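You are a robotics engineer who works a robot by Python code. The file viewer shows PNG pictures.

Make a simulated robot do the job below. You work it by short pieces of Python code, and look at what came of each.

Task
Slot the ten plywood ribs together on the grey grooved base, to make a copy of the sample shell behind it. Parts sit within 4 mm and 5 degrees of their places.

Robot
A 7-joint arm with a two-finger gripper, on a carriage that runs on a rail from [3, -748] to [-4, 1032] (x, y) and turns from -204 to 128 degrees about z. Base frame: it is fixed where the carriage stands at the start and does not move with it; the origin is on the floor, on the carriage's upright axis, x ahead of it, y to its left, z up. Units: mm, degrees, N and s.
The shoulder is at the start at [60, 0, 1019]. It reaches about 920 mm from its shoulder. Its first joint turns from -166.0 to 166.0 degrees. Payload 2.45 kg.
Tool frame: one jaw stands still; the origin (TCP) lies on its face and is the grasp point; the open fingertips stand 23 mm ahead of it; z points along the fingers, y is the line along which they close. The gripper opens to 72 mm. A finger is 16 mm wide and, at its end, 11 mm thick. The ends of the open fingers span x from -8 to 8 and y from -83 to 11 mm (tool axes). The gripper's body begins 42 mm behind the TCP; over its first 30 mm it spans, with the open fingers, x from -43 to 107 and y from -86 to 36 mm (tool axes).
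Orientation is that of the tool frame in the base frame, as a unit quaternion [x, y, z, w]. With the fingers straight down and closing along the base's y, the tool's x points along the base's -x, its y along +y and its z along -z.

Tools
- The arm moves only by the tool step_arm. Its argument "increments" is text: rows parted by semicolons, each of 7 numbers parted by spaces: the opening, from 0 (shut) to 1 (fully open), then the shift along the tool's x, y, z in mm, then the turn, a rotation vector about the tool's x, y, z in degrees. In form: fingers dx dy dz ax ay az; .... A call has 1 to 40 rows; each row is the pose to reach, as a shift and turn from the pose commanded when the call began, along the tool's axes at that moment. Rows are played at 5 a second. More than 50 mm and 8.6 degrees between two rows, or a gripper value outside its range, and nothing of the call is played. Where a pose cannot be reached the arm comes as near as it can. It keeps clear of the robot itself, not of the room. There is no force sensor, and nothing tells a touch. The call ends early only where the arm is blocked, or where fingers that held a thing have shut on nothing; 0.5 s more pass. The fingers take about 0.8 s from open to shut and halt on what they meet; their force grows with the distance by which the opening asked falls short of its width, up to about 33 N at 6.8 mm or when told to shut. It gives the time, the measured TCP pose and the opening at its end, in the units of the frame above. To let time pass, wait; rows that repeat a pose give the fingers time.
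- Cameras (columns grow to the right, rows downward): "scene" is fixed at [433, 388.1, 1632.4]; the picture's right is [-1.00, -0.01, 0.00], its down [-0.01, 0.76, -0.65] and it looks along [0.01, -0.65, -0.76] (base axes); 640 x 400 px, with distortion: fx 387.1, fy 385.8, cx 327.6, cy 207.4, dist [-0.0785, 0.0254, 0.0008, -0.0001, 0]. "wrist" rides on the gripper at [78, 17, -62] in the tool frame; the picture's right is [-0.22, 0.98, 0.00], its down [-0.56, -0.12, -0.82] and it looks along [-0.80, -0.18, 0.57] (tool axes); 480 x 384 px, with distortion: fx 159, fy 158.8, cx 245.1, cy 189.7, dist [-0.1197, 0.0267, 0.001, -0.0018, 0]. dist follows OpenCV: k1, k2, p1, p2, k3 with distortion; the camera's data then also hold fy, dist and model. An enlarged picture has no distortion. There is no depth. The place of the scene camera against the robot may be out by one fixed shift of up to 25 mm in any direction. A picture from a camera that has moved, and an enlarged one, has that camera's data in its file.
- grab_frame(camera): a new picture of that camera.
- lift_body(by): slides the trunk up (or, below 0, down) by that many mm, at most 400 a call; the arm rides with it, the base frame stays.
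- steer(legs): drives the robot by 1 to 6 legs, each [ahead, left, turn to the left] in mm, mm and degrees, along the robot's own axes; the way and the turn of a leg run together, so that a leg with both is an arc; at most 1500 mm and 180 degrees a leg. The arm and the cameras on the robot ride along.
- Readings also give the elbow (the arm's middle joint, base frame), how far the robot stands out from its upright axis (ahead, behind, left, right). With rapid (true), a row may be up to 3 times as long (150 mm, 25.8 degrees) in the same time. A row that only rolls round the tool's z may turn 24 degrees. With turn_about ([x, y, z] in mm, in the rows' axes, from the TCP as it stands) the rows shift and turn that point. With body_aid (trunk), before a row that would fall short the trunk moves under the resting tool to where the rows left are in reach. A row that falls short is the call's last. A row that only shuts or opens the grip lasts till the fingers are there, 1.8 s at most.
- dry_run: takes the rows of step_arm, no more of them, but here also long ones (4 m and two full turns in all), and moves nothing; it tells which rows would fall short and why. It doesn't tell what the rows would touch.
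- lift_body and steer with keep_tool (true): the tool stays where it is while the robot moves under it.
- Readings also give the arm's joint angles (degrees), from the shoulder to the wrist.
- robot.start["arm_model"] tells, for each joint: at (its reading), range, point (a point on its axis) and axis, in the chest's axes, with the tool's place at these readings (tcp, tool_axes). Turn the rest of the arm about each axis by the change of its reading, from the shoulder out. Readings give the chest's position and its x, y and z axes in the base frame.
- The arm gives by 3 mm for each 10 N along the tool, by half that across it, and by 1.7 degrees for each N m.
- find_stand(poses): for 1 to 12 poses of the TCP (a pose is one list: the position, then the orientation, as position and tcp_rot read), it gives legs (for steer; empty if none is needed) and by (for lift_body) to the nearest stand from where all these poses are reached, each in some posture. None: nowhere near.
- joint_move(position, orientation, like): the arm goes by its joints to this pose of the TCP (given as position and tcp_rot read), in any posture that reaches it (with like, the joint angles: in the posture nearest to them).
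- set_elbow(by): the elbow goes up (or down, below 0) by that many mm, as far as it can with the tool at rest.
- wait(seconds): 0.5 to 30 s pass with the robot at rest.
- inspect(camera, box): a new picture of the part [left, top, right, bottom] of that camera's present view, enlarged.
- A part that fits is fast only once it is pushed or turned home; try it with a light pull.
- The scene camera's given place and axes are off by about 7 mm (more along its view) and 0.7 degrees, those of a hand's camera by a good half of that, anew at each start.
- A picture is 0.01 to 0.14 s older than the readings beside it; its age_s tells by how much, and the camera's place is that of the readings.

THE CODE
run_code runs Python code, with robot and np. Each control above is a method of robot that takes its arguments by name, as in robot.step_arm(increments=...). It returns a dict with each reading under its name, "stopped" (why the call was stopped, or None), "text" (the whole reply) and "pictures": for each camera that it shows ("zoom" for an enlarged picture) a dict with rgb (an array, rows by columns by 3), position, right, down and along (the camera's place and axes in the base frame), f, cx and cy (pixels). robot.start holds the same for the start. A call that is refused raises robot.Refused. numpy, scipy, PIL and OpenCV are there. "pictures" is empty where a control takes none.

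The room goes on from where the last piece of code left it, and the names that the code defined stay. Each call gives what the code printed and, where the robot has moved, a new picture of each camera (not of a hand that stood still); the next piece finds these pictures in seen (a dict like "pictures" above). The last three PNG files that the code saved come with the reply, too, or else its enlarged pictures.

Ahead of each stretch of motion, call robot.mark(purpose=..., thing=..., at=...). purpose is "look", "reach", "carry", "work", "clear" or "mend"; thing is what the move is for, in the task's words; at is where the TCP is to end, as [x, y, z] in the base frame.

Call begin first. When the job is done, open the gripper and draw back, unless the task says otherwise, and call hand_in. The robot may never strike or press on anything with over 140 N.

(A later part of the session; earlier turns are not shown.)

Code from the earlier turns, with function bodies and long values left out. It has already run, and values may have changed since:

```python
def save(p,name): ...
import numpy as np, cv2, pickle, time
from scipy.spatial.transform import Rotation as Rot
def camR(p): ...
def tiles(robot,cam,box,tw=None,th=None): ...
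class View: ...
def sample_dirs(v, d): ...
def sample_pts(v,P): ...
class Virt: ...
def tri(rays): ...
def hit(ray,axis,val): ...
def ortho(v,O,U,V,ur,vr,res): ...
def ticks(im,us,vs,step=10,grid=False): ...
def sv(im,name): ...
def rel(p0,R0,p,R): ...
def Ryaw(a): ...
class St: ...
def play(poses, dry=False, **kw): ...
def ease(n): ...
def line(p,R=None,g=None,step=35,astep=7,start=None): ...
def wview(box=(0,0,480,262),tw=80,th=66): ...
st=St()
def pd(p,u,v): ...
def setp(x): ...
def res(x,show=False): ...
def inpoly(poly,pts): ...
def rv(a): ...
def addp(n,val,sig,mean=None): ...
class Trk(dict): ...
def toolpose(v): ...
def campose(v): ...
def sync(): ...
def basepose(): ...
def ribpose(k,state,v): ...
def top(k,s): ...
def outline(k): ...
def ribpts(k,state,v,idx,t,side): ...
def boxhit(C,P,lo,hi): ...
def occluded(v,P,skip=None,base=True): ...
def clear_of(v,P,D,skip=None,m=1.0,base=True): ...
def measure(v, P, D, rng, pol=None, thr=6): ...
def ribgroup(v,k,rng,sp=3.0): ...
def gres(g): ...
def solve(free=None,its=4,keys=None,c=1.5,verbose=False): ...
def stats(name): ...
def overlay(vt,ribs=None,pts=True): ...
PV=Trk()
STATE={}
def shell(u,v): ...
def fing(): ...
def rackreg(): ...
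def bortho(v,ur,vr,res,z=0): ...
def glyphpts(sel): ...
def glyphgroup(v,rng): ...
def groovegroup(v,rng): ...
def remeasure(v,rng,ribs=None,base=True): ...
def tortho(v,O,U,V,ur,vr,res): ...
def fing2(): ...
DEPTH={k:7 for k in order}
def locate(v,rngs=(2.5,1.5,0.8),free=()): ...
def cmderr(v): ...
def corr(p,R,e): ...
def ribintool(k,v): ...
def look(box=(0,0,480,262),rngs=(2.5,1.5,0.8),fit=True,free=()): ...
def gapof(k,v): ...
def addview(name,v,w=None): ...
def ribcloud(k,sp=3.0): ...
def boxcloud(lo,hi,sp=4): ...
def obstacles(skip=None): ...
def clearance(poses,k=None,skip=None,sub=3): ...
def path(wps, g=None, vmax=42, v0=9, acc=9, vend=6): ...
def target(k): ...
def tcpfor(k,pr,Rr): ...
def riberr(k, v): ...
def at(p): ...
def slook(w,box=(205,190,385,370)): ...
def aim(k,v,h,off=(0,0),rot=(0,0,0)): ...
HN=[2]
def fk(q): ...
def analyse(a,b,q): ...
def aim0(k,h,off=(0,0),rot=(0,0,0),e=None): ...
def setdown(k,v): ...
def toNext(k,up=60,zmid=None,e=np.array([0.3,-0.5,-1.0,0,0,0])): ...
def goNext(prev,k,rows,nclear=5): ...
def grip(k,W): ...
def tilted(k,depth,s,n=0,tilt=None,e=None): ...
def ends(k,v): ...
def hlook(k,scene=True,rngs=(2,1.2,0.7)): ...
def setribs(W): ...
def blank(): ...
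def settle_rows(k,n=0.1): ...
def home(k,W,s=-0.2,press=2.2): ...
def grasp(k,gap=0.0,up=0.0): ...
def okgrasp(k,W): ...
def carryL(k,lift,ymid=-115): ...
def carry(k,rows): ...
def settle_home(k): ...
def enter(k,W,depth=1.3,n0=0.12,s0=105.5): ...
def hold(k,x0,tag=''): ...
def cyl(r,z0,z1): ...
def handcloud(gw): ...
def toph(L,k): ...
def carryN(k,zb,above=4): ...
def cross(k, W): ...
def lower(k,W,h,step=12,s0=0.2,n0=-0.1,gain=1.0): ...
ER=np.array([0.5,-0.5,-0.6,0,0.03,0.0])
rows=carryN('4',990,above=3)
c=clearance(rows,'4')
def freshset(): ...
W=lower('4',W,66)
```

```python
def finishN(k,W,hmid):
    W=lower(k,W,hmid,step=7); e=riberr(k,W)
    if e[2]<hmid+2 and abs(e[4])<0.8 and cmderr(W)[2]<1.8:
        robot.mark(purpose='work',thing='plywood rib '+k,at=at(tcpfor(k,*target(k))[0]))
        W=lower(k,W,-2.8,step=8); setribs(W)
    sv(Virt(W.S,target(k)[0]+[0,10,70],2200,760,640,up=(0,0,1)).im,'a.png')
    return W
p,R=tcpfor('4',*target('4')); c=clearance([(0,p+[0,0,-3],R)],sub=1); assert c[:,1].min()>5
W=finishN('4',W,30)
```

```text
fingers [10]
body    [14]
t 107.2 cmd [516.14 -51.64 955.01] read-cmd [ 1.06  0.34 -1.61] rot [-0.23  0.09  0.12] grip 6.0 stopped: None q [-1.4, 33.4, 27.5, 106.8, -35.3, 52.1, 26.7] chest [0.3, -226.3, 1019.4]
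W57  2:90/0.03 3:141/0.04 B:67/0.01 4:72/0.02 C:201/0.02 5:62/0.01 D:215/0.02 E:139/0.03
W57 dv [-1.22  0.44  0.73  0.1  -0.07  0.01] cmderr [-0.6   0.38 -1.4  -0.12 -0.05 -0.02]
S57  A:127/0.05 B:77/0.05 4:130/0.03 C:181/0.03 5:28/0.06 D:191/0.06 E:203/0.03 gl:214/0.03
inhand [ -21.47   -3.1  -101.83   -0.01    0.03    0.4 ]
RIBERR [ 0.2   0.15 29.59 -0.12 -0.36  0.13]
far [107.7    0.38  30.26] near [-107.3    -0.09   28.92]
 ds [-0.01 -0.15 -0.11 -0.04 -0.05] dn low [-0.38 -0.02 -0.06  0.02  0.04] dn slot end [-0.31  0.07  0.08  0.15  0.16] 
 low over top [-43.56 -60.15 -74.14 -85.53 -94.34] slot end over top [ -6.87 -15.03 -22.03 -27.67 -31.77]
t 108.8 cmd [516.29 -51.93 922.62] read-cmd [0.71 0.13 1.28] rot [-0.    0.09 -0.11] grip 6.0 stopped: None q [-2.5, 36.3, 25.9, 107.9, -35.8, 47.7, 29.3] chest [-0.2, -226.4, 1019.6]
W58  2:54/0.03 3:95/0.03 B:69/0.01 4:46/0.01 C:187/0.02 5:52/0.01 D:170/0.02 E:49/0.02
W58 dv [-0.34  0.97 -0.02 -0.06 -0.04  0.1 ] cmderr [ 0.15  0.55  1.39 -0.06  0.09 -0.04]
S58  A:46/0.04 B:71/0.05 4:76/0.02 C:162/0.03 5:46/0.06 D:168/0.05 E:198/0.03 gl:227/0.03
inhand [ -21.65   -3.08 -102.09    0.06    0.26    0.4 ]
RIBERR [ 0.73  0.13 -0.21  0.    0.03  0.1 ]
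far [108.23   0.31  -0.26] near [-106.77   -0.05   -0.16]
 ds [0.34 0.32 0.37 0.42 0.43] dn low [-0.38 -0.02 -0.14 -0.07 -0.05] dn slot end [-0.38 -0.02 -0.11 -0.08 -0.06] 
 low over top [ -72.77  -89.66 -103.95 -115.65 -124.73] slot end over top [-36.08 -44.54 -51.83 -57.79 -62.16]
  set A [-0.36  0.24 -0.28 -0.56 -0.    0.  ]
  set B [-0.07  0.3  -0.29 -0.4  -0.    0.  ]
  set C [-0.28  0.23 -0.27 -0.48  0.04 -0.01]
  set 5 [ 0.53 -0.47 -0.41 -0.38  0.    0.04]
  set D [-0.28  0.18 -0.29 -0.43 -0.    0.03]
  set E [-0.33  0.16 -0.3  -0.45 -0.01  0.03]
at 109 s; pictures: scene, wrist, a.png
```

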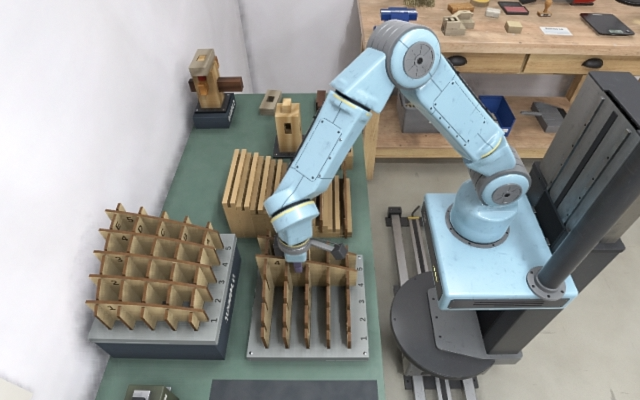

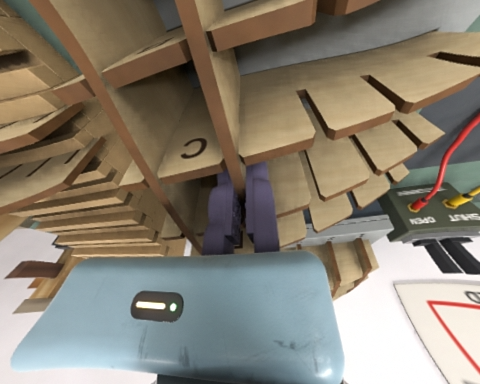

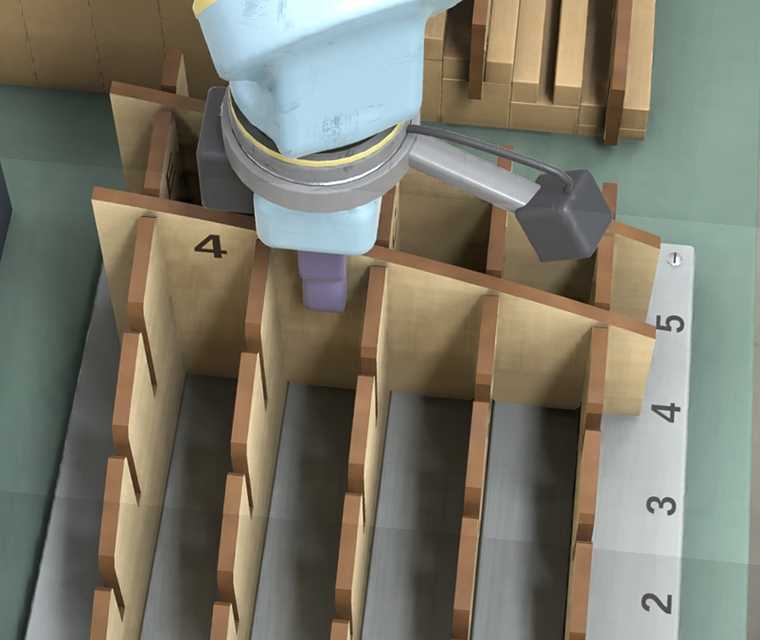

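```python
setdown('4',W)
for k in '321':
    v0=(int(k)-3)*44; smax=min(110,v0+85)
    hmax=(float(top('D',smax))+float(top('E',smax)))/2-16+1
    for D in (7,3,0,-3,-5): print(k,D,round(float(top(k,22))-D+42-hmax,1),end=' | ')
    print()
```

```text
3 7 8.8 | 3 3 12.8 | 3 0 15.8 | 3 -3 18.8 | 3 -5 20.8 | 
2 7 2.2 | 2 3 6.2 | 2 0 9.2 | 2 -3 12.2 | 2 -5 14.2 | 
1 7 -4.4 | 1 3 -0.4 | 1 0 2.6 | 1 -3 5.6 | 1 -5 7.6 |
at 109 s; pictures: none, as the robot has not moved
```

```python
DEPTH.update({'3':3,'2':-1,'1':-6})
rows=toNext('3',up=95,zmid=1035,e=ER); print(len(rows)); c=clearance(rows)
assert c[:,1].min()>7 and c[5:-4,0].min()>15
W=goNext('4','3',rows)
assert okgrasp('3',W)
W=grip('3',W)
E0=np.array([-0.3,0.3,-0.7,-0.03,0.03,-0.05])
rows=carryN('3',988,above=3); print(len(rows)); c=clearance(rows,'3'); blank()
```

```text
21
fingers [0, 1, 3, 3, 16, 41, 58, 60, 60, 60, 60, 60, 60, 60, 60, 57, 44, 15, 3, 1, 1]
body    [16, 18, 25, 41, 60, 60, 60, 60, 60, 60, 60, 60, 60, 60, 60, 60, 60, 60, 50, 36, 31]
t 109.5 cmd [516.29 -51.93 922.62] read-cmd [ 0.81 -1.17 -1.52] rot [-0.    0.09 -0.11] grip 16.8 stopped: None q [-2.5, 36.4, 25.8, 108.0, -35.9, 47.2, 29.5] chest [0.2, -226.3, 1019.4]
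t 113.9 cmd [ 505.61 -332.44  945.67] read-cmd [-1.01 -0.46 -2.47] rot [-0.16  0.19  0.08] grip 16.8 stopped: None q [17.3, 28.7, 5.4, 113.7, -16.1, 44.1, 69.4] chest [0.2, -226.4, 1019.5]
W59  1:116/0.03 2:80/0.10 3:65/0.56
W59 dv [ 0.86 -0.32  0.63  0.04 -0.12 -0.1 ] cmderr [-0.55 -1.03 -1.54 -0.14  0.04  0.02]
rib in tool [-22.78  -3.   -97.19   0.16   0.16   0.33] gap 0.12562112373087686
t 115.1 cmd [ 505.68 -332.44  945.67] read-cmd [-0.58 -1.66 -0.77] rot [-0.16  0.19  0.08] grip 6.1 stopped: None q [17.4, 28.7, 5.4, 113.5, -16.1, 44.3, 69.2] chest [0.2, -226.4, 1019.5]
W60  1:136/0.02 2:79/0.01 3:65/0.02
W60 dv [-0.21  0.47 -0.08 -0.05 -0.05  0.  ] cmderr [-0.98 -1.71 -1.79 -0.25  0.15  0.09]
inhand [-23.63  -3.09 -96.96  -0.     0.33   0.15]
22
fingers [14, 18, 30, 52, 60, 60, 60, 60, 60, 60, 60, 60, 60, 60, 60, 60, 60, 60, 60, 60, 60, 60]
body    [60, 60, 60, 60, 60, 60, 60, 60, 60, 60, 60, 60, 60, 60, 60, 60, 60, 60, 60, 60, 60, 60]
rib     [0, 1, 12, 26, 27, 44, 60, 60, 60, 60, 60, 60, 56, 47, 34, 32, 32, 38, 32, 17, 6, 3]
at 115 s; pictures: scene, wrist, a.png
```

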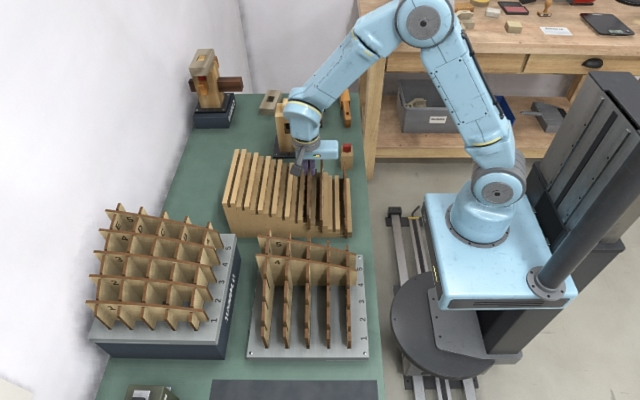

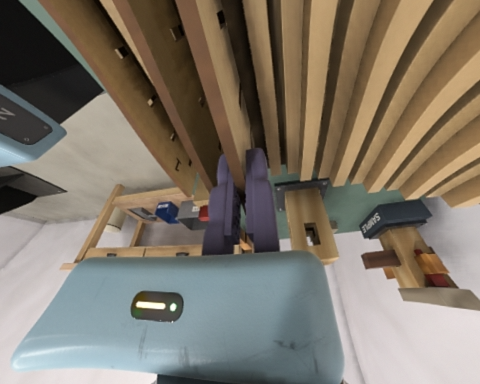

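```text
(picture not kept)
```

```python
W=carry('3',rows); x=cross('3',W); setribs(W)
e=riberr('3',W)
assert np.abs(e[:2]).max()<4 and np.abs(e[3:5]).max()<0.7 and abs(e[5])<0.35
W=lower('3',W,60,s0=0.35,n0=0.1); blank()
```

```text
t 119.8 cmd [ 518.03   -8.27 1035.4 ] read-cmd [ 0.47  1.77 -0.9 ] rot [-0.11  0.21 -0.06] grip 6.1 stopped: None q [-4.6, 29.5, 30.2, 97.0, -35.8, 68.0, 22.2] chest [0.3, -226.3, 1019.9]
W61  1:29/0.11 2:143/0.03 3:105/0.02 B:23/0.02 4:65/0.02 C:185/0.02 5:116/0.02 D:199/0.02 E:185/0.03
W61 dv [ 0.25  0.01  0.88 -0.03 -0.09 -0.03] cmderr [ 0.33  1.63  0.44 -0.06  0.06 -0.19]
S61  A:120/0.05 3:237/0.03 B:78/0.04 4:27/0.17 C:161/0.03 5:4/0.07 D:169/0.07 E:182/0.05 gl:188/0.03
inhand [-23.58  -3.06 -97.14   0.07   0.24   0.34]
RIBERR [  0.86   1.02 116.51   0.12  -0.04  -0.16]
far [108.36   0.72 116.59] near [-106.64    1.32  116.43]
 ds [0.46 0.54 0.6  0.62 0.56] dn low [0.93 1.06 1.5  1.48 1.42] dn slot end [0.86 0.97 1.41 1.39 1.32] 
 low over top [47.43 32.71 20.56 11.    4.02] slot end over top [82.03 74.67 68.44 63.86 60.13]
  set A [-0.34  0.21 -0.28 -0.08  0.   -0.02]
  set B [-0.08  0.26 -0.28 -0.02 -0.    0.02]
  set 4 [ 0.48 -0.25 -0.17  0.31 -0.01 -0.  ]
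  set C [ 0.45  0.23 -0.28 -0.01  0.01  0.02]
  set 5 [ 0.58 -0.46 -0.42  0.06  0.   -0.  ]
  set D [ 0.56  0.16 -0.3  -0.03  0.01  0.03]
  set E [ 0.62  0.18 -0.29 -0.05  0.01  0.01]
t 122.0 cmd [517.55  -9.14 978.9 ] read-cmd [ 0.75 -3.16  0.5 ] rot [-0.11  0.21 -0.17] grip 6.1 stopped: None q [-5.6, 33.4, 28.3, 101.3, -35.6, 58.7, 27.2] chest [0.3, -226.3, 1019.9]
W62  1:8/0.03 2:81/0.02 3:96/0.02 B:27/0.02 4:57/0.01 C:192/0.01 5:82/0.02 D:188/0.02 E:142/0.03
W62 dv [ 0.45  1.31 -0.57 -0.   -0.04 -0.04] cmderr [ 1.09 -0.95  0.53 -0.1   0.14 -0.21]
S62  A:103/0.08 3:150/0.03 B:63/0.06 4:7/0.05 C:141/0.03 5:18/0.02 D:152/0.05 E:160/0.04 gl:217/0.03
inhand [-23.59  -3.07 -96.93   0.05   0.23   0.35]
RIBERR [ 0.95 -2.22 60.32  0.05  0.02 -0.15]
far [108.45  -2.51  60.28] near [-106.55   -1.93   60.37]
 ds [0.33 0.31 0.35 0.4  0.41] dn low [-2.35 -1.97 -1.64 -1.66 -1.78] dn slot end [-2.39 -2.01 -1.68 -1.7  -1.84] 
 low over top [ -8.65 -23.42 -35.61 -45.24 -52.29] slot end over top [25.95 18.54 12.26  7.61  3.82]
at 122 s; pictures: scene, wrist, a.png
```

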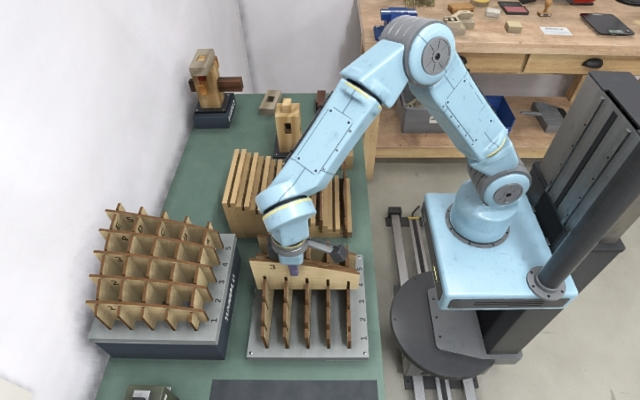

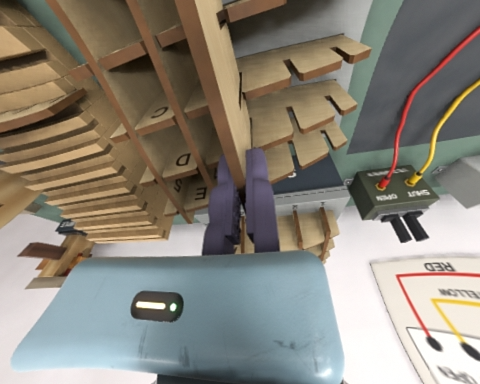

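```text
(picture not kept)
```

```python
W=lower('3',W,50,step=4,s0=0.3,n0=-0.2,gain=0.85); blank()
```

```text
t 123.0 cmd [516.98  -7.41 968.57] read-cmd [ 0.52 -0.09 -0.77] rot [-0.11  0.21 -0.17] grip 6.1 stopped: None q [-5.1, 34.5, 29.4, 101.9, -37.0, 57.5, 29.4] chest [0.3, -226.2, 1019.2]
W63  1:4/0.02 2:73/0.02 3:79/0.02 B:33/0.02 4:66/0.01 C:177/0.01 5:72/0.02 D:178/0.02 E:130/0.03
W63 dv [ 0.34  0.02  1.04  0.02 -0.04 -0.07] cmderr [ 0.96 -0.93  0.52 -0.11  0.14 -0.28]
S63  A:102/0.06 3:141/0.03 B:58/0.07 4:17/0.02 C:140/0.03 5:17/0.02 D:145/0.06 E:151/0.04 gl:213/0.03
inhand [-23.56  -3.11 -97.27   0.08   0.23   0.39]
RIBERR [ 0.35 -0.5  49.67  0.06  0.04 -0.21]
far [107.85  -0.9   49.6 ] near [-107.15   -0.1    49.75]
 ds [0.06 0.05 0.11 0.14 0.11] dn low [-0.52 -0.02  0.05  0.01 -0.2 ] dn slot end [-0.56 -0.07  0.   -0.04 -0.27] 
 low over top [-19.28 -34.06 -46.26 -55.89 -62.94] slot end over top [15.33  7.9   1.61 -3.03 -6.83]
at 123 s; pictures: scene, wrist, a.png
```

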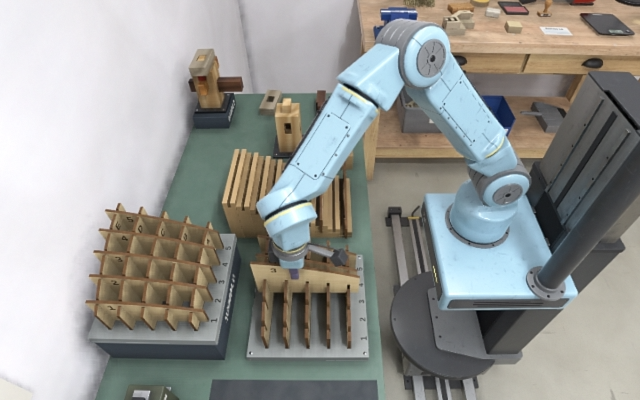

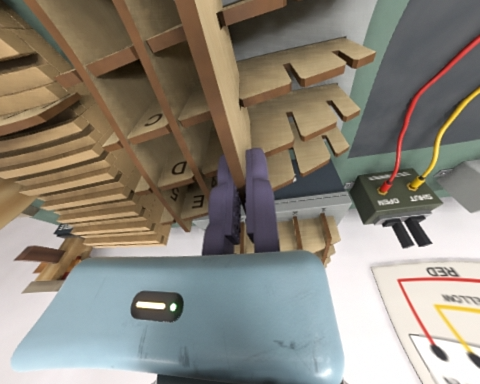

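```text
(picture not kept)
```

```python
p,R=tcpfor('3',*target('3')); c=clearance([(0,p+[0,0,-3],R)],sub=1); assert c[:,1].min()>5
W=finishN('3',W,27)
```

```text
fingers [10]
body    [10]
t 124.7 cmd [516.81  -6.98 945.9 ] read-cmd [ 1.89 -0.32 -0.4 ] rot [-0.23  0.21 -0.06] grip 6.1 stopped: None q [-6.1, 36.4, 28.2, 103.0, -37.4, 53.9, 31.7] chest [0.3, -226.3, 1019.2]
W64  2:43/0.01 3:68/0.02 B:38/0.01 4:56/0.02 C:179/0.01 5:55/0.01 D:153/0.02 E:109/0.03
W64 dv [-0.22 -0.5  -0.23  0.04 -0.06 -0.09] cmderr [ 0.55 -0.92 -0.39 -0.19  0.08 -0.15]
S64  A:104/0.06 3:125/0.04 B:54/0.03 4:34/0.03 C:123/0.03 5:17/0.05 D:130/0.06 E:139/0.04 gl:211/0.03 gr:10/0.24
inhand [-23.57  -3.16 -97.51   0.1    0.26   0.45]
RIBERR [-0.17  0.04 25.81  0.    0.01 -0.01]
far [107.33   0.02  25.8 ] near [-107.67    0.07   25.82]
 ds [-0.37 -0.35 -0.34 -0.26 -0.24] dn low [-0.26  0.21  0.19  0.24  0.22] dn slot end [-0.26  0.2   0.2   0.24  0.2 ] 
 low over top [-43.19 -57.95 -70.12 -79.74 -86.73] slot end over top [ -8.59 -15.99 -22.24 -26.88 -30.62]
t 126.2 cmd [517.18  -7.12 917.28] read-cmd [1.12 0.52 1.42] rot [-0.11  0.21 -0.17] grip 6.1 stopped: None q [-7.0, 38.8, 26.8, 104.0, -37.9, 49.9, 34.1] chest [0.1, -226.4, 1019.4]
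W65  2:5/0.02 3:47/0.01 B:34/0.00 4:54/0.01 C:175/0.02 5:33/0.02 D:127/0.02 E:57/0.03
W65 dv [-0.07 -0.42  0.74 -0.01 -0.04  0.02] cmderr [ 0.72 -0.51  1.75 -0.13  0.14 -0.23]
S65  A:84/0.04 3:72/0.04 B:50/0.05 4:43/0.04 C:113/0.02 5:17/0.02 D:119/0.06 E:134/0.04 gl:226/0.03 gr:9/0.03
inhand [-23.65  -3.13 -97.17   0.08   0.29   0.47]
RIBERR [ 0.16  0.28 -0.32  0.06  0.04 -0.04]
far [107.66   0.21  -0.4 ] near [-107.34    0.36   -0.24]
 ds [-0.04 -0.04  0.06  0.08  0.13] dn low [-0.01  0.28  0.29  0.35  0.38] dn slot end [-0.05  0.24  0.27  0.28  0.31] 
 low over top [ -69.27  -84.06  -96.29 -105.93 -112.89] slot end over top [-34.66 -42.1  -48.41 -53.07 -56.78]
  set A [-0.36  0.2  -0.28 -0.02 -0.   -0.01]
  set B [-0.03  0.2  -0.28  0.02 -0.    0.01]
  set 4 [-0.04 -0.69 -0.28 -0.41 -0.02 -0.06]
  set C [ 0.    0.11 -0.26  0.01  0.03  0.01]
  set 5 [ 0.02 -0.44 -0.31 -0.14 -0.01 -0.02]
  set D [ 0.1   0.09 -0.27  0.05 -0.01  0.04]
  set E [ 0.16  0.04 -0.34  0.02 -0.01  0.06]
at 126 s; pictures: scene, wrist, a.png
```

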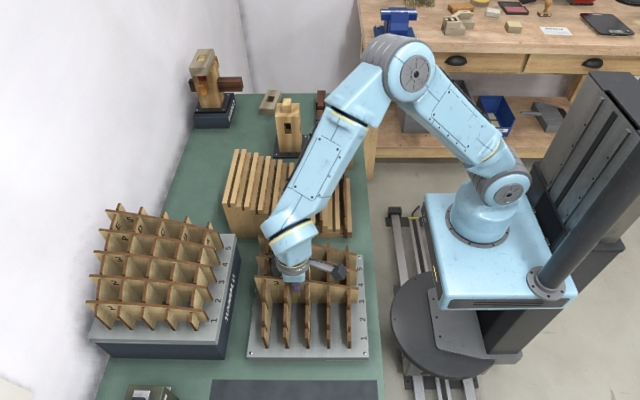

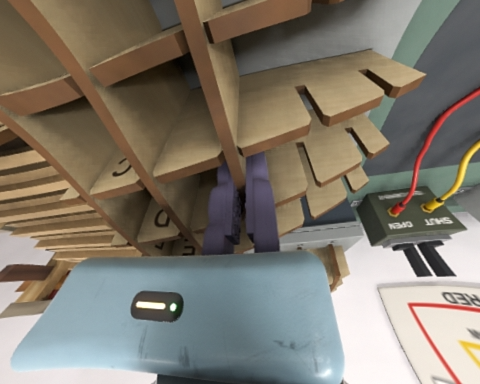

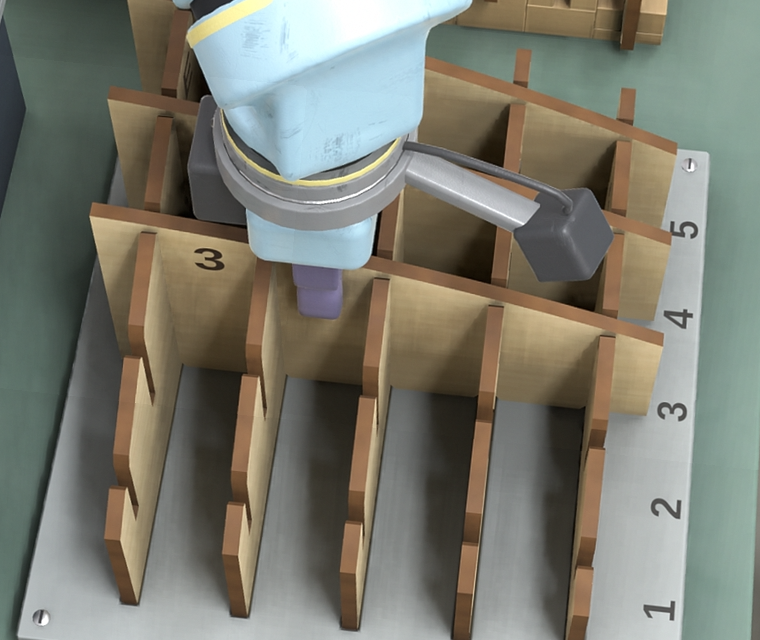

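```python
setdown('3',W)
ER=np.array([0.1,-0.7,-1.0,-0.05,0.03,0.0])
rows=toNext('2',up=105,zmid=1030,e=ER); print(len(rows)); c=clearance(rows)
assert c[:,1].min()>7 and c[5:-4,0].min()>15
W=goNext('3','2',rows)
assert okgrasp('2',W)
W=grip('2',W)
E0=np.array([0.4,0.0,-0.3,-0.1,0.1,-0.15])
rows=carryN('2',988,above=3); print(len(rows)); c=clearance(rows,'2'); blank()
```

```text
22
fingers [1, 1, 4, 4, 14, 41, 60, 60, 60, 60, 60, 60, 60, 60, 60, 60, 60, 47, 18, 3, 2, 1]
body    [11, 12, 19, 34, 58, 60, 60, 60, 60, 60, 60, 60, 60, 60, 60, 60, 60, 60, 60, 55, 42, 38]
t 126.9 cmd [517.18  -7.12 917.28] read-cmd [ 2.42 -0.28 -0.08] rot [-0.11  0.21 -0.17] grip 16.9 stopped: None q [-7.2, 39.0, 26.7, 104.1, -37.9, 49.6, 34.4] chest [0.3, -226.2, 1019.2]
t 131.6 cmd [ 474.   -332.38  923.8 ] read-cmd [ 0.8  -0.92 -2.5 ] rot [-0.05  0.03  0.38] grip 16.9 stopped: None q [18.9, 28.3, 5.9, 120.0, -14.8, 37.2, 70.8] chest [1.2, -226.7, 1019.3]
W66  1:73/0.02 2:73/0.02
W66 dv [ 0.62  0.73  0.02 -0.06  0.06 -0.06] cmderr [ 1.74 -1.13 -1.43 -0.02  0.15  0.28]
rib in tool [-22.38  -5.7  -88.47   0.11  -0.03   0.07] gap 2.8213094007559367
t 132.5 cmd [ 471.37 -332.37  923.8 ] read-cmd [ 0.63 -1.13 -2.3 ] rot [0.11 0.19 0.14] grip 6.0 stopped: None q [18.9, 28.0, 5.8, 120.6, -14.5, 36.8, 71.0] chest [1.2, -226.6, 1019.3]
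W67  1:87/0.03 2:55/0.01
W67 dv [ 0.63  0.49  0.53 -0.07 -0.03 -0.1 ] cmderr [ 1.22 -1.28 -1.35  0.04  0.14 -0.06]
inhand [-22.31  -3.03 -88.64   0.06   0.03   0.37]
23
fingers [40, 49, 60, 60, 60, 60, 60, 60, 60, 60, 60, 60, 60, 60, 60, 60, 60, 60, 60, 60, 60, 60, 60]
body    [60, 60, 60, 60, 60, 60, 60, 60, 60, 60, 60, 60, 60, 60, 60, 60, 60, 60, 60, 60, 60, 60, 60]
rib     [1, 1, 12, 26, 54, 60, 60, 60, 60, 60, 60, 60, 56, 45, 33, 34, 39, 43, 48, 32, 16, 6, 4]
at 133 s; pictures: scene, wrist, a.png
```

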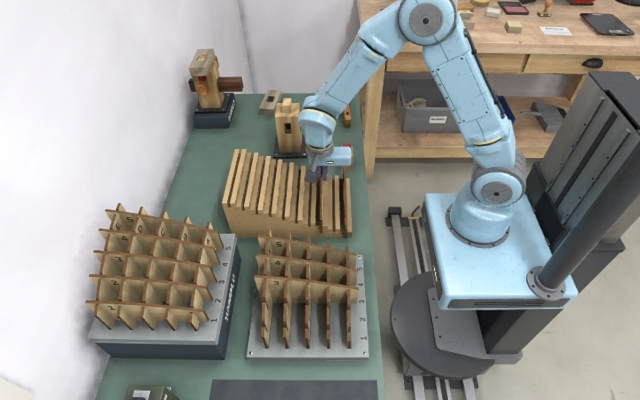

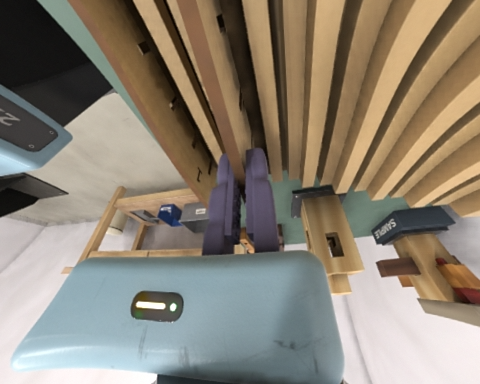

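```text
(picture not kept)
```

```python
W=carry('2',rows); x=cross('2',W); setribs(W)
e=riberr('2',W)
assert np.abs(e[:2]).max()<4 and np.abs(e[3:5]).max()<0.7 and abs(e[5])<0.35
W=lower('2',W,53,s0=0.2,n0=0.0,gain=0.75); blank()
```

```text
t 137.5 cmd [ 516.31   36.05 1010.18] read-cmd [-1.31 -0.35 -1.28] rot [-0.07  0.21 -0.16] grip 6.0 stopped: None q [-9.2, 33.6, 30.8, 95.5, -37.6, 66.1, 28.6] chest [1.2, -226.7, 1018.8]
W68  1:13/0.01 A:5/0.02 2:95/0.02 3:58/0.02 B:45/0.01 4:116/0.01 C:151/0.01 5:101/0.02 D:153/0.02 E:130/0.03
W68 dv [-0.16 -0.11  0.29  0.06 -0.01  0.03] cmderr [-2.11 -1.1  -1.25  0.04  0.22 -0.14]
S68  A:84/0.05 2:161/0.05 3:9/0.02 B:48/0.04 C:112/0.02 D:117/0.06 E:122/0.05 gl:157/0.03 gr:12/0.03
inhand [-22.24  -3.02 -88.88   0.12  -0.03   0.43]
RIBERR [-2.57 -0.76 97.92  0.32  0.02  0.1 ]
far [104.93  -0.57  97.87] near [-110.07   -0.95   97.96]
 ds [-2.78 -2.71 -2.63 -2.56 -2.54] dn low [-1.28 -0.93 -0.73 -0.59 -0.43] dn slot end [-1.45 -1.13 -0.96 -0.85 -0.71] 
 low over top [37.   24.33 14.24  6.66  1.72] slot end over top [67.63 61.31 56.24 52.41 49.96]
  set A [-0.36  0.21 -0.28  0.01 -0.   -0.02]
  set 3 [ 0.01  0.28 -0.31  0.05 -0.01 -0.02]
  set B [-0.09  0.2  -0.28  0.02 -0.    0.02]
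  set 4 [ 0.01 -0.53 -0.27 -0.34 -0.03 -0.04]
  set C [ 0.03  0.13 -0.29  0.03 -0.    0.02]
  set 5 [ 0.05 -0.37 -0.36 -0.08 -0.   -0.01]
  set D [ 0.09  0.08 -0.28  0.03 -0.    0.05]
  set E [ 0.17  0.06 -0.29  0.03 -0.01  0.06]
t 139.4 cmd [518.38  36.73 965.27] read-cmd [-0.28 -1.33 -0.77] rot [-0.07  0.21 -0.16] grip 6.0 stopped: None q [-10.3, 37.3, 29.1, 97.3, -37.9, 59.8, 32.1] chest [1.2, -226.6, 1018.9]
W69  2:70/0.02 3:71/0.01 B:43/0.01 4:89/0.02 C:141/0.01 5:64/0.01 D:134/0.03 E:75/0.02
W69 dv [ 0.2   0.21  1.37  0.01 -0.    0.04] cmderr [ 0.15 -1.02  0.21  0.04  0.26 -0.18]
S69  A:76/0.05 2:116/0.03 3:12/0.03 B:44/0.04 4:18/0.04 C:90/0.02 D:91/0.04 E:91/0.02 gl:213/0.03
inhand [-22.23  -3.02 -88.95   0.13  -0.06   0.45]
RIBERR [ 1.93  0.07 54.48  0.32  0.07  0.07]
far [109.43   0.2   54.35] near [-105.57   -0.07   54.62]
 ds [1.68 1.78 1.75 1.58 1.81] dn low [-0.45 -0.19  0.06  0.19  0.25] dn slot end [-0.62 -0.4  -0.18 -0.07 -0.02] 
 low over top [ -6.35 -19.07 -29.18 -36.8  -41.8 ] slot end over top [24.28 17.91 12.82  8.95  6.45]
at 139 s; pictures: scene, wrist, a.png
```

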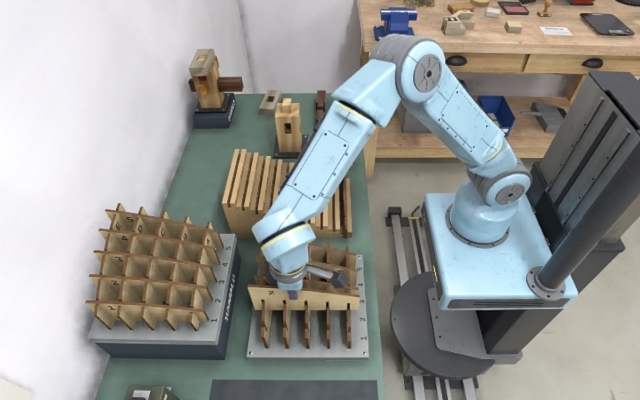

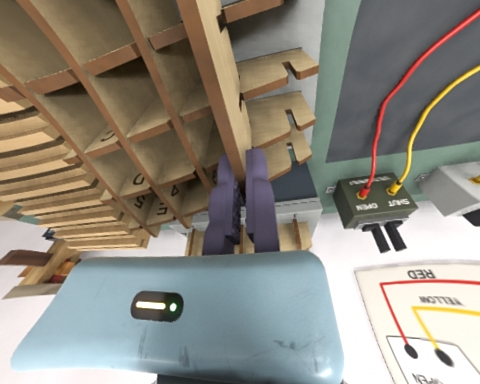

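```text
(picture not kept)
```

```python
W=lower('2',W,42,step=4,s0=0.2,n0=-0.05,gain=0.9); blank()
```

```text
t 140.6 cmd [516.8   36.74 952.79] read-cmd [ 1.6  -0.34 -1.99] rot [-0.07  0.33 -0.16] grip 6.0 stopped: None q [-10.7, 38.3, 28.5, 97.9, -38.0, 57.9, 33.3] chest [1.1, -226.6, 1018.9]
W70  2:65/0.01 3:63/0.01 B:41/0.01 4:71/0.02 C:151/0.02 5:51/0.01 D:126/0.03 E:68/0.02
W70 dv [ 0.07  0.21  1.24  0.01 -0.01  0.01] cmderr [ 0.98 -0.57 -0.48  0.01  0.32 -0.15]
S70  A:69/0.04 2:114/0.04 3:17/0.04 B:38/0.04 4:18/0.03 C:79/0.02 D:79/0.02 E:85/0.02 gl:210/0.03
inhand [-22.27  -3.06 -88.8    0.07   0.     0.41]
RIBERR [ 1.04  0.49 41.5   0.24  0.19  0.05]
far [108.54   0.57  41.14] near [-106.45    0.4    41.86]
 ds [0.79 0.91 0.96 0.39 0.42] dn low [-0.04  0.17  0.34  0.46  0.47] dn slot end [-0.16  0.02  0.16  0.27  0.27] 
 low over top [-19.15 -31.96 -42.17 -49.88 -54.96] slot end over top [11.48  5.02 -0.17 -4.13 -6.71]
at 141 s; pictures: scene, wrist, a.png
```

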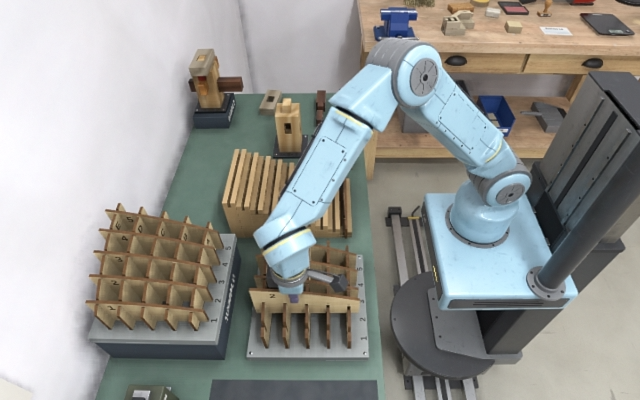

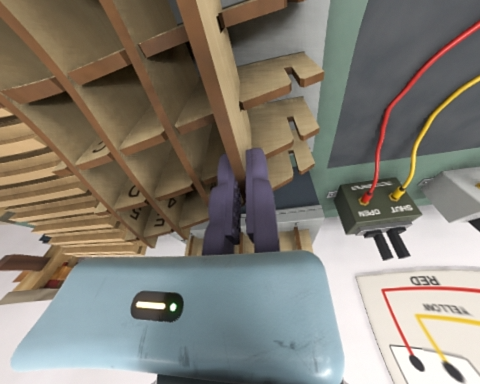

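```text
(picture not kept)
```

```python
p,R=tcpfor('2',*target('2')); c=clearance([(0,p+[0,0,-3],R)],sub=1); assert c[:,1].min()>3.5
W=finishN('2',W,24)
```

```text
fingers [11]
body    [8]
t 141.9 cmd [515.87  36.26 935.29] read-cmd [ 1.23 -0.86 -2.59] rot [-0.07  0.21 -0.16] grip 6.0 stopped: None q [-11.3, 39.5, 27.7, 99.3, -38.1, 54.8, 35.2] chest [1.2, -226.6, 1018.9]
W71  2:63/0.02 3:56/0.01 B:50/0.01 4:51/0.01 C:141/0.01 5:32/0.01 D:91/0.02 E:64/0.02
W71 dv [ 0.1   0.48  1.58  0.08  0.   -0.08] cmderr [ 0.4  -0.52 -0.65  0.05  0.13 -0.22]
S71  A:53/0.05 2:110/0.04 3:19/0.02 B:55/0.05 4:16/0.03 C:71/0.03 D:77/0.04 E:83/0.03 gl:208/0.03 gr:23/0.10
inhand [-22.23  -3.06 -88.81   0.07   0.03   0.43]
RIBERR [-0.42 -0.16 23.67  0.27 -0.01 -0.01]
far [107.08  -0.18  23.68] near [-107.92   -0.14   23.65]
 ds [-0.43 -0.4  -0.37 -0.33 -0.28] dn low [-0.68 -0.37 -0.14 -0.01 -0.01] dn slot end [-0.83 -0.55 -0.33 -0.23 -0.25] 
 low over top [-37.29 -49.94 -60.   -67.56 -72.47] slot end over top [ -6.66 -12.96 -18.   -21.82 -24.22]
t 143.2 cmd [516.49  36.44 908.82] read-cmd [ 1.71 -0.74  1.68] rot [-0.18  0.33 -0.16] grip 6.0 stopped: None q [-12.2, 41.9, 26.4, 99.6, -38.4, 51.9, 36.9] chest [0.8, -227.0, 1019.1]
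W72  2:40/0.01 3:47/0.01 B:69/0.01 4:21/0.02 C:116/0.01 D:73/0.03 E:39/0.02
W72 dv [-0.5   0.22  0.11  0.11 -0.04 -0.02] cmderr [ 0.62 -0.28  1.78 -0.02  0.28 -0.12]
S72  A:18/0.06 2:55/0.04 3:20/0.02 B:29/0.05 4:18/0.03 C:65/0.02 D:69/0.02 E:81/0.02 gl:227/0.03
inhand [-22.12  -3.13 -88.83   0.04  -0.11   0.39]
RIBERR [ 0.75  0.19 -0.23  0.2   0.05  0.06]
far [108.25   0.3   -0.33] near [-106.75    0.09   -0.12]
 ds [0.37 0.35 0.36 0.44 0.51] dn low [-0.43  0.08  0.24  0.33  0.37] dn slot end [-0.54 -0.05  0.09  0.16  0.2 ] 
 low over top [-61.08 -73.79 -83.92 -91.5  -96.44] slot end over top [-30.45 -36.81 -41.92 -45.76 -48.2 ]
  set A [-0.54  0.25 -0.28 -0.46 -0.   -0.01]
  set 3 [ 0.35  0.24 -0.2   0.04 -0.01 -0.02]
  set B [-0.07  0.27 -0.28 -0.45  0.   -0.02]
  set 4 [ 0.37 -0.3  -0.2  -0.12 -0.   -0.  ]
  set C [ 0.04  0.27 -0.27 -0.36 -0.   -0.03]
  set 5 [ 0.1  -0.28 -0.39  0.01 -0.   -0.  ]
  set D [ 0.1   0.22 -0.27 -0.33 -0.01  0.  ]
  set E [ 0.1   0.18 -0.32 -0.23 -0.01 -0.  ]
at 143 s; pictures: scene, wrist, a.png
```

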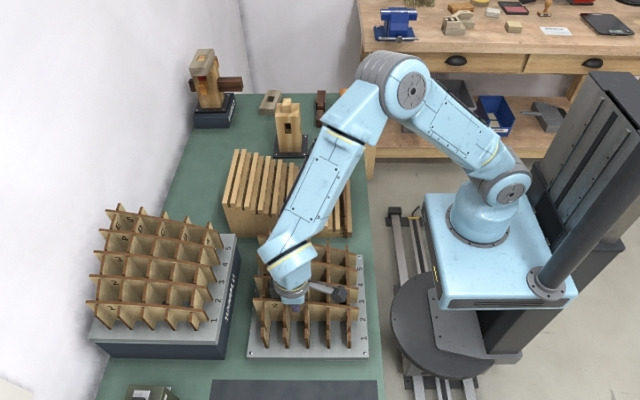

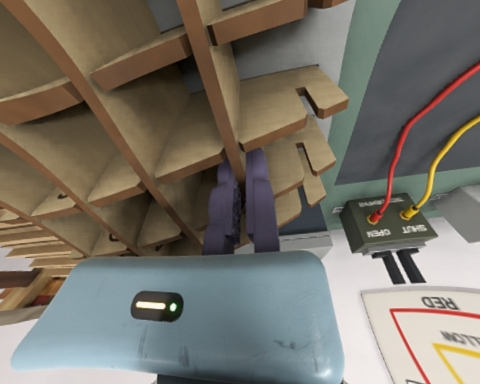

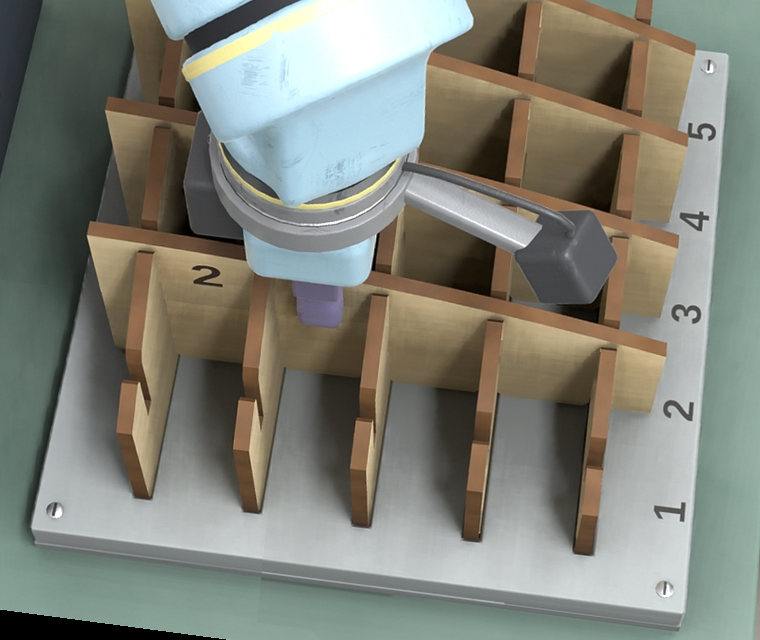

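```python
setdown('2',W)
ER=np.array([0.8,-0.8,-1.2,0,0.08,0.0])
rows=toNext('1',up=112,zmid=1025,e=ER); print(len(rows)); c=clearance(rows); d=play(rows,dry=True); print(d)
assert c[:,1].min()>5 and c[5:-4,0].min()>15 and d.startswith('every')
W=goNext('2','1',rows)
assert okgrasp('1',W)
print(W.Tp0-grasp('1')[0])
W=grip('1',W)
E0=np.array([0.2,-0.6,-0.6,0.0,0.2,-0.15])
rows=carryN('1',985,above=4); print(len(rows)); c=clearance(rows,'1'); print(play(rows,dry=True)); blank()
```

```text
22
fingers [0, 1, 3, 4, 18, 45, 60, 60, 60, 60, 60, 60, 60, 60, 60, 60, 60, 53, 24, 3, 1, 0]
body    [8, 10, 17, 33, 57, 60, 60, 60, 60, 60, 60, 60, 60, 60, 60, 60, 60, 60, 60, 60, 50, 45]
every row is in reach
t 143.9 cmd [516.49  36.44 908.82] read-cmd [ 1.71 -0.04 -2.22] rot [-0.18  0.33 -0.27] grip 16.6 stopped: None q [-12.3, 42.1, 26.3, 99.7, -38.5, 51.5, 37.2] chest [1.2, -226.6, 1018.8]
t 148.5 cmd [ 409.36 -332.57  885.26] read-cmd [-1.66  2.27 -2.46] rot [-0.   -0.08 -0.19] grip 16.6 stopped: None q [19.4, 27.9, 3.4, 133.6, -9.9, 21.5, 72.6] chest [1.2, -226.6, 1019.2]
W73  1:54/0.07
W73 dv [ 1.76 -0.38 -0.48  0.01  0.04  0.01] cmderr [-0.05  1.81 -2.65  0.14 -0.04 -0.14]
rib in tool [-19.19  -3.75 -74.63  -0.17  -0.13   0.49] gap 0.36587864254785707
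[-1.41  2.99 -0.97]
t 149.3 cmd [ 409.19 -332.57  885.26] read-cmd [-1.59  2.17 -2.36] rot [-0.   -0.08 -0.03] grip 6.4 stopped: None q [19.4, 27.9, 3.4, 133.6, -10.0, 21.5, 72.6] chest [1.2, -226.7, 1019.2]
W74  1:43/0.02
W74 dv [0. 0. 0. 0. 0. 0.] cmderr [-1.73  2.12 -2.12  0.13 -0.08 -0.06]
inhand [-19.19  -2.94 -75.66   0.03  -0.4    0.39]
24
fingers [27, 36, 51, 60, 60, 60, 60, 60, 60, 60, 60, 60, 60, 60, 60, 60, 60, 60, 60, 60, 60, 60, 54, 51]
body    [60, 60, 60, 60, 60, 60, 60, 60, 60, 60, 60, 60, 60, 60, 60, 60, 60, 60, 60, 60, 60, 60, 60, 60]
rib     [1, 0, 12, 26, 37, 49, 60, 60, 60, 60, 60, 60, 60, 47, 39, 38, 40, 48, 58, 54, 33, 17, 7, 4]
every row is in reach
at 149 s; pictures: scene, wrist, a.png
```

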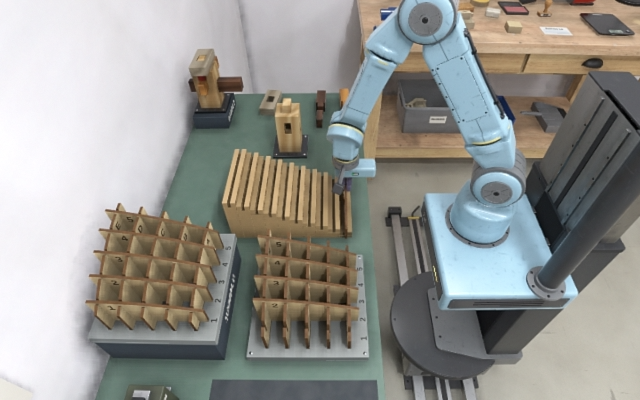

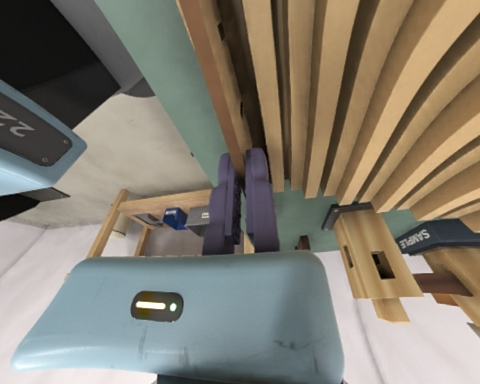

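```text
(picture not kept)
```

```python
W=carry('1',rows); W=hlook('1'); x=cross('1',W); setribs(W)
sv(overlay(Virt(W.S,target('1')[0]+[0,0,90],2400,900,640,up=(0,0,1))),'a.png')
```

```text
t 154.6 cmd [513.76  80.68 977.57] read-cmd [-1.26 -0.38 -1.27] rot [ 0.03  0.22 -0.27] grip 6.4 stopped: None q [-14.5, 39.0, 30.7, 92.2, -40.2, 64.9, 34.9] chest [1.2, -226.7, 1019.5]
W75  1:86/0.01 A:7/0.01 2:63/0.01 3:102/0.02 B:106/0.01 4:82/0.01 C:126/0.01 5:63/0.02 D:114/0.02 E:45/0.03
W75 dv [-0.57  0.56  0.94 -0.03  0.01  0.05] cmderr [-2.03  0.06 -0.76  0.04  0.17 -0.15]
S75  1:54/0.06 A:42/0.06 B:25/0.03 C:53/0.03 D:56/0.02 E:58/0.03 gl:86/0.02 gr:6/0.27
inhand [-19.45  -2.88 -75.97   0.06  -0.06   0.06]
RIBERR [-2.11  0.87 78.84  0.16  0.32 -0.32]
far [105.39   0.28  78.23] near [-109.61    1.46   79.44]
W76  1:86/0.01 A:7/0.01 2:63/0.01 3:102/0.02 B:106/0.01 4:84/0.01 C:125/0.01 5:64/0.02 D:116/0.02 E:46/0.03
W76 dv [-0.57  0.5   0.94 -0.03  0.01  0.05] cmderr [-2.02 -0.   -0.76  0.04  0.17 -0.15]
S76  1:54/0.06 A:42/0.06 B:25/0.04 C:53/0.03 D:56/0.01 E:58/0.03 gl:86/0.02 gr:6/0.26
inhand [-19.45  -2.88 -75.99   0.06  -0.05   0.06]
RIBERR [-2.11  0.86 78.81  0.16  0.33 -0.32]
far [105.39   0.26  78.19] near [-109.61    1.45   79.43]
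 ds [-2.6  -2.44 -2.46 -2.36 -2.4 ] dn low [0.87 1.21 1.04 0.8  0.53] dn slot end [0.8  1.13 0.94 0.7  0.42] 
 low over top [30.93 20.12 11.91  6.06  2.91] slot end over top [55.18 49.55 45.26 42.17 40.47]
  set A [-0.48  0.24 -0.28 -0.14  0.   -0.01]
  set 2 [ 0.71 -0.01 -0.15  0.02  0.01  0.02]
  set 3 [ 0.47  0.23 -0.1   0.04 -0.   -0.  ]
  set B [ 0.11  0.25 -0.28 -0.02  0.   -0.03]
  set 4 [ 0.37 -0.28 -0.15 -0.11 -0.01 -0.01]
  set C [ 0.18  0.27 -0.33 -0.02  0.   -0.02]
  set 5 [ 0.08 -0.32 -0.35 -0.    0.    0.  ]
  set D [ 0.18  0.18 -0.28 -0.03  0.01 -0.01]
  set E [ 0.17  0.18 -0.27 -0.07 -0.    0.  ]
at 155 s; pictures: scene, wrist, a.png
```

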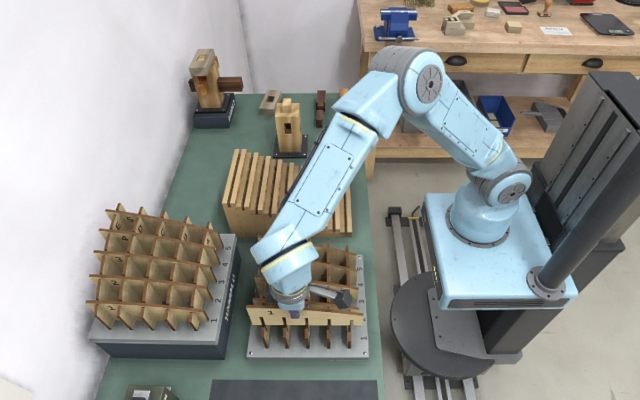

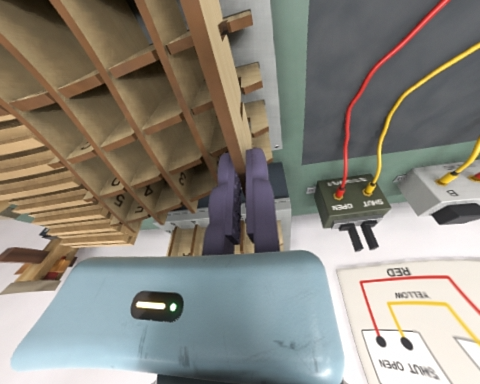

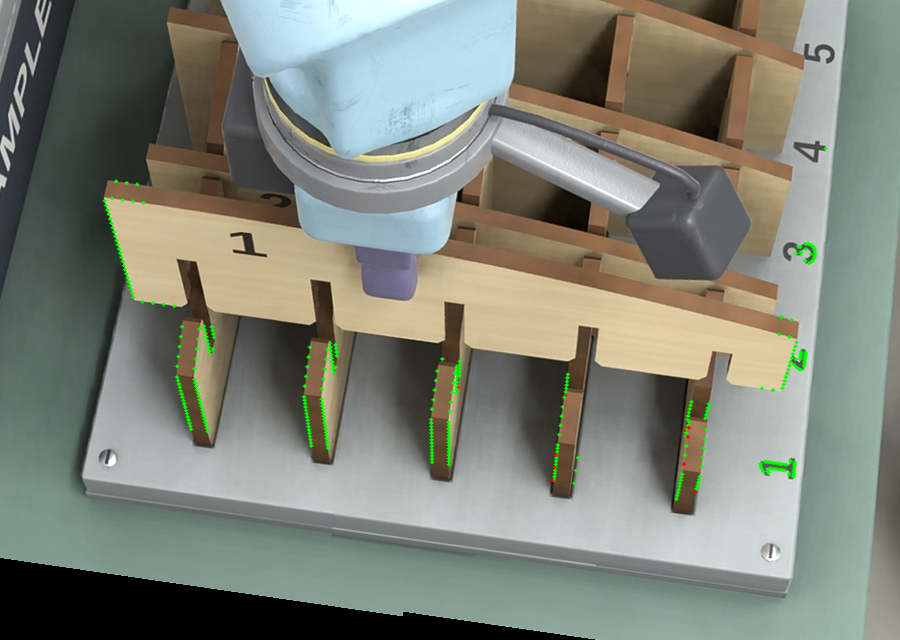

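```python
R1=Rot.from_rotvec(np.radians([0,-0.2,0.28]))*st.R; p1=st.p+[1.4,-0.75,-1]
play([(0,p1,R1),(0,p1+[0,0,-3],R1),(0,p1+[0,0,-8],R1),(0,p1+[-0.2,0,-14],R1),(0,p1+[-0.3,0,-17],R1)])
W=hlook('1'); cross('1',W); blank()
```

```text
t 155.9 cmd [514.86  79.93 959.57] read-cmd [-1.56 -0.33 -1.37] rot [ 0.15 -0.15  0.02] grip 6.4 stopped: None q [-14.7, 40.2, 30.0, 93.4, -40.5, 61.7, 36.3] chest [1.3, -226.6, 1019.5]
W77  1:85/0.01 2:53/0.01 3:81/0.02 B:96/0.01 4:61/0.01 C:122/0.01 5:45/0.01 D:102/0.02 E:21/0.03
W77 dv [ 0.31  0.59  1.03  0.   -0.01  0.08] cmderr [-1.95 -0.64 -0.29  0.07 -0.15  0.08]
S77  1:56/0.06 A:36/0.07 B:19/0.04 C:42/0.03 D:43/0.02 E:46/0.02 gl:93/0.02 gr:6/0.28
inhand [-19.44  -2.89 -76.05   0.06  -0.07   0.05]
RIBERR [-0.21 -0.64 61.05  0.17 -0.2   0.18]
far [107.29  -0.31  61.42] near [-107.71   -0.98   60.68]
 ds [-0.7  -0.51 -0.38 -0.46 -0.45] dn low [-1.41 -0.67 -0.46 -0.29 -0.22] dn slot end [-1.48 -0.75 -0.56 -0.4  -0.33] 
 low over top [ 12.36   1.95  -5.87 -11.27 -14.03] slot end over top [36.61 31.39 27.48 24.84 23.53]
at 156 s; pictures: scene, wrist, a.png
```

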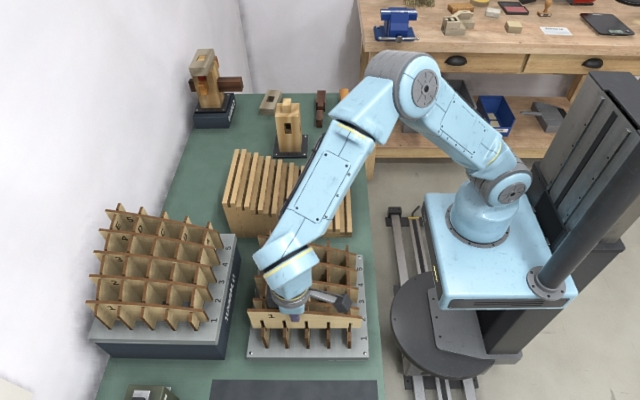

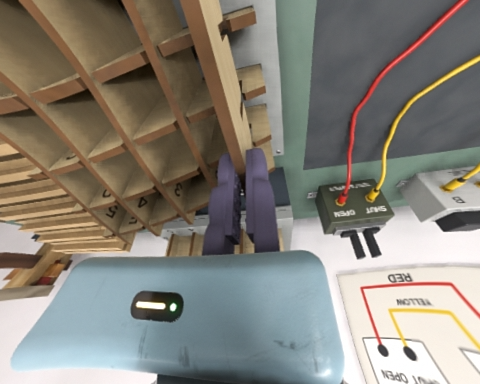

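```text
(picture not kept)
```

```python
W=lower('1',W,39,step=7,s0=0.1,n0=0.1,gain=0.9); blank()
```

```text
t 157.6 cmd [515.21  80.67 937.52] read-cmd [-0.31 -0.97 -0.02] rot [ 0.04 -0.15  0.02] grip 6.4 stopped: None q [-15.4, 42.1, 29.0, 94.1, -40.7, 58.7, 38.0] chest [1.2, -226.6, 1019.5]
W78  1:71/0.02 2:58/0.01 3:61/0.01 B:80/0.01 4:34/0.02 C:115/0.01 5:14/0.01 D:66/0.03 E:15/0.02
W78 dv [-0.67  0.29 -0.29 -0.01  0.01  0.07] cmderr [-1.01 -0.63 -0.38  0.04 -0.17  0.07]
S78  1:54/0.03 A:20/0.05 2:13/0.03 B:14/0.05 C:30/0.02 D:32/0.01 E:36/0.03 gl:122/0.03
inhand [-19.43  -2.91 -76.1    0.04  -0.08   0.  ]
RIBERR [ 1.08  0.16 38.88  0.13 -0.23  0.13]
far [108.57   0.39  39.32] near [-106.42   -0.08   38.45]
 ds [0.65 0.79 0.84 0.81 0.8 ] dn low [-0.53  0.12  0.29  0.31  0.27] dn slot end [-0.58  0.06  0.22  0.23  0.18] 
 low over top [ -9.85 -20.24 -28.05 -33.43 -36.14] slot end over top [14.4   9.2   5.3   2.68  1.42]
at 158 s; pictures: scene, wrist, a.png
```

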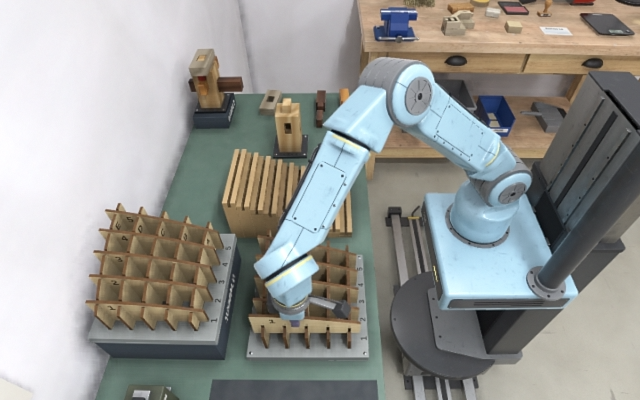

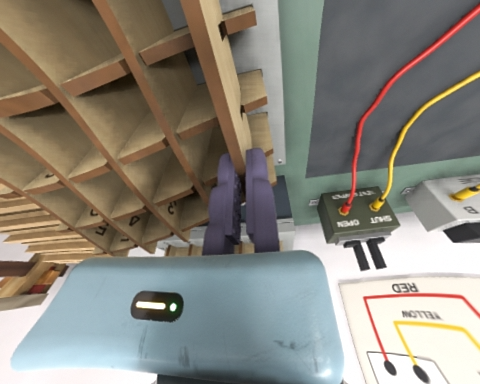

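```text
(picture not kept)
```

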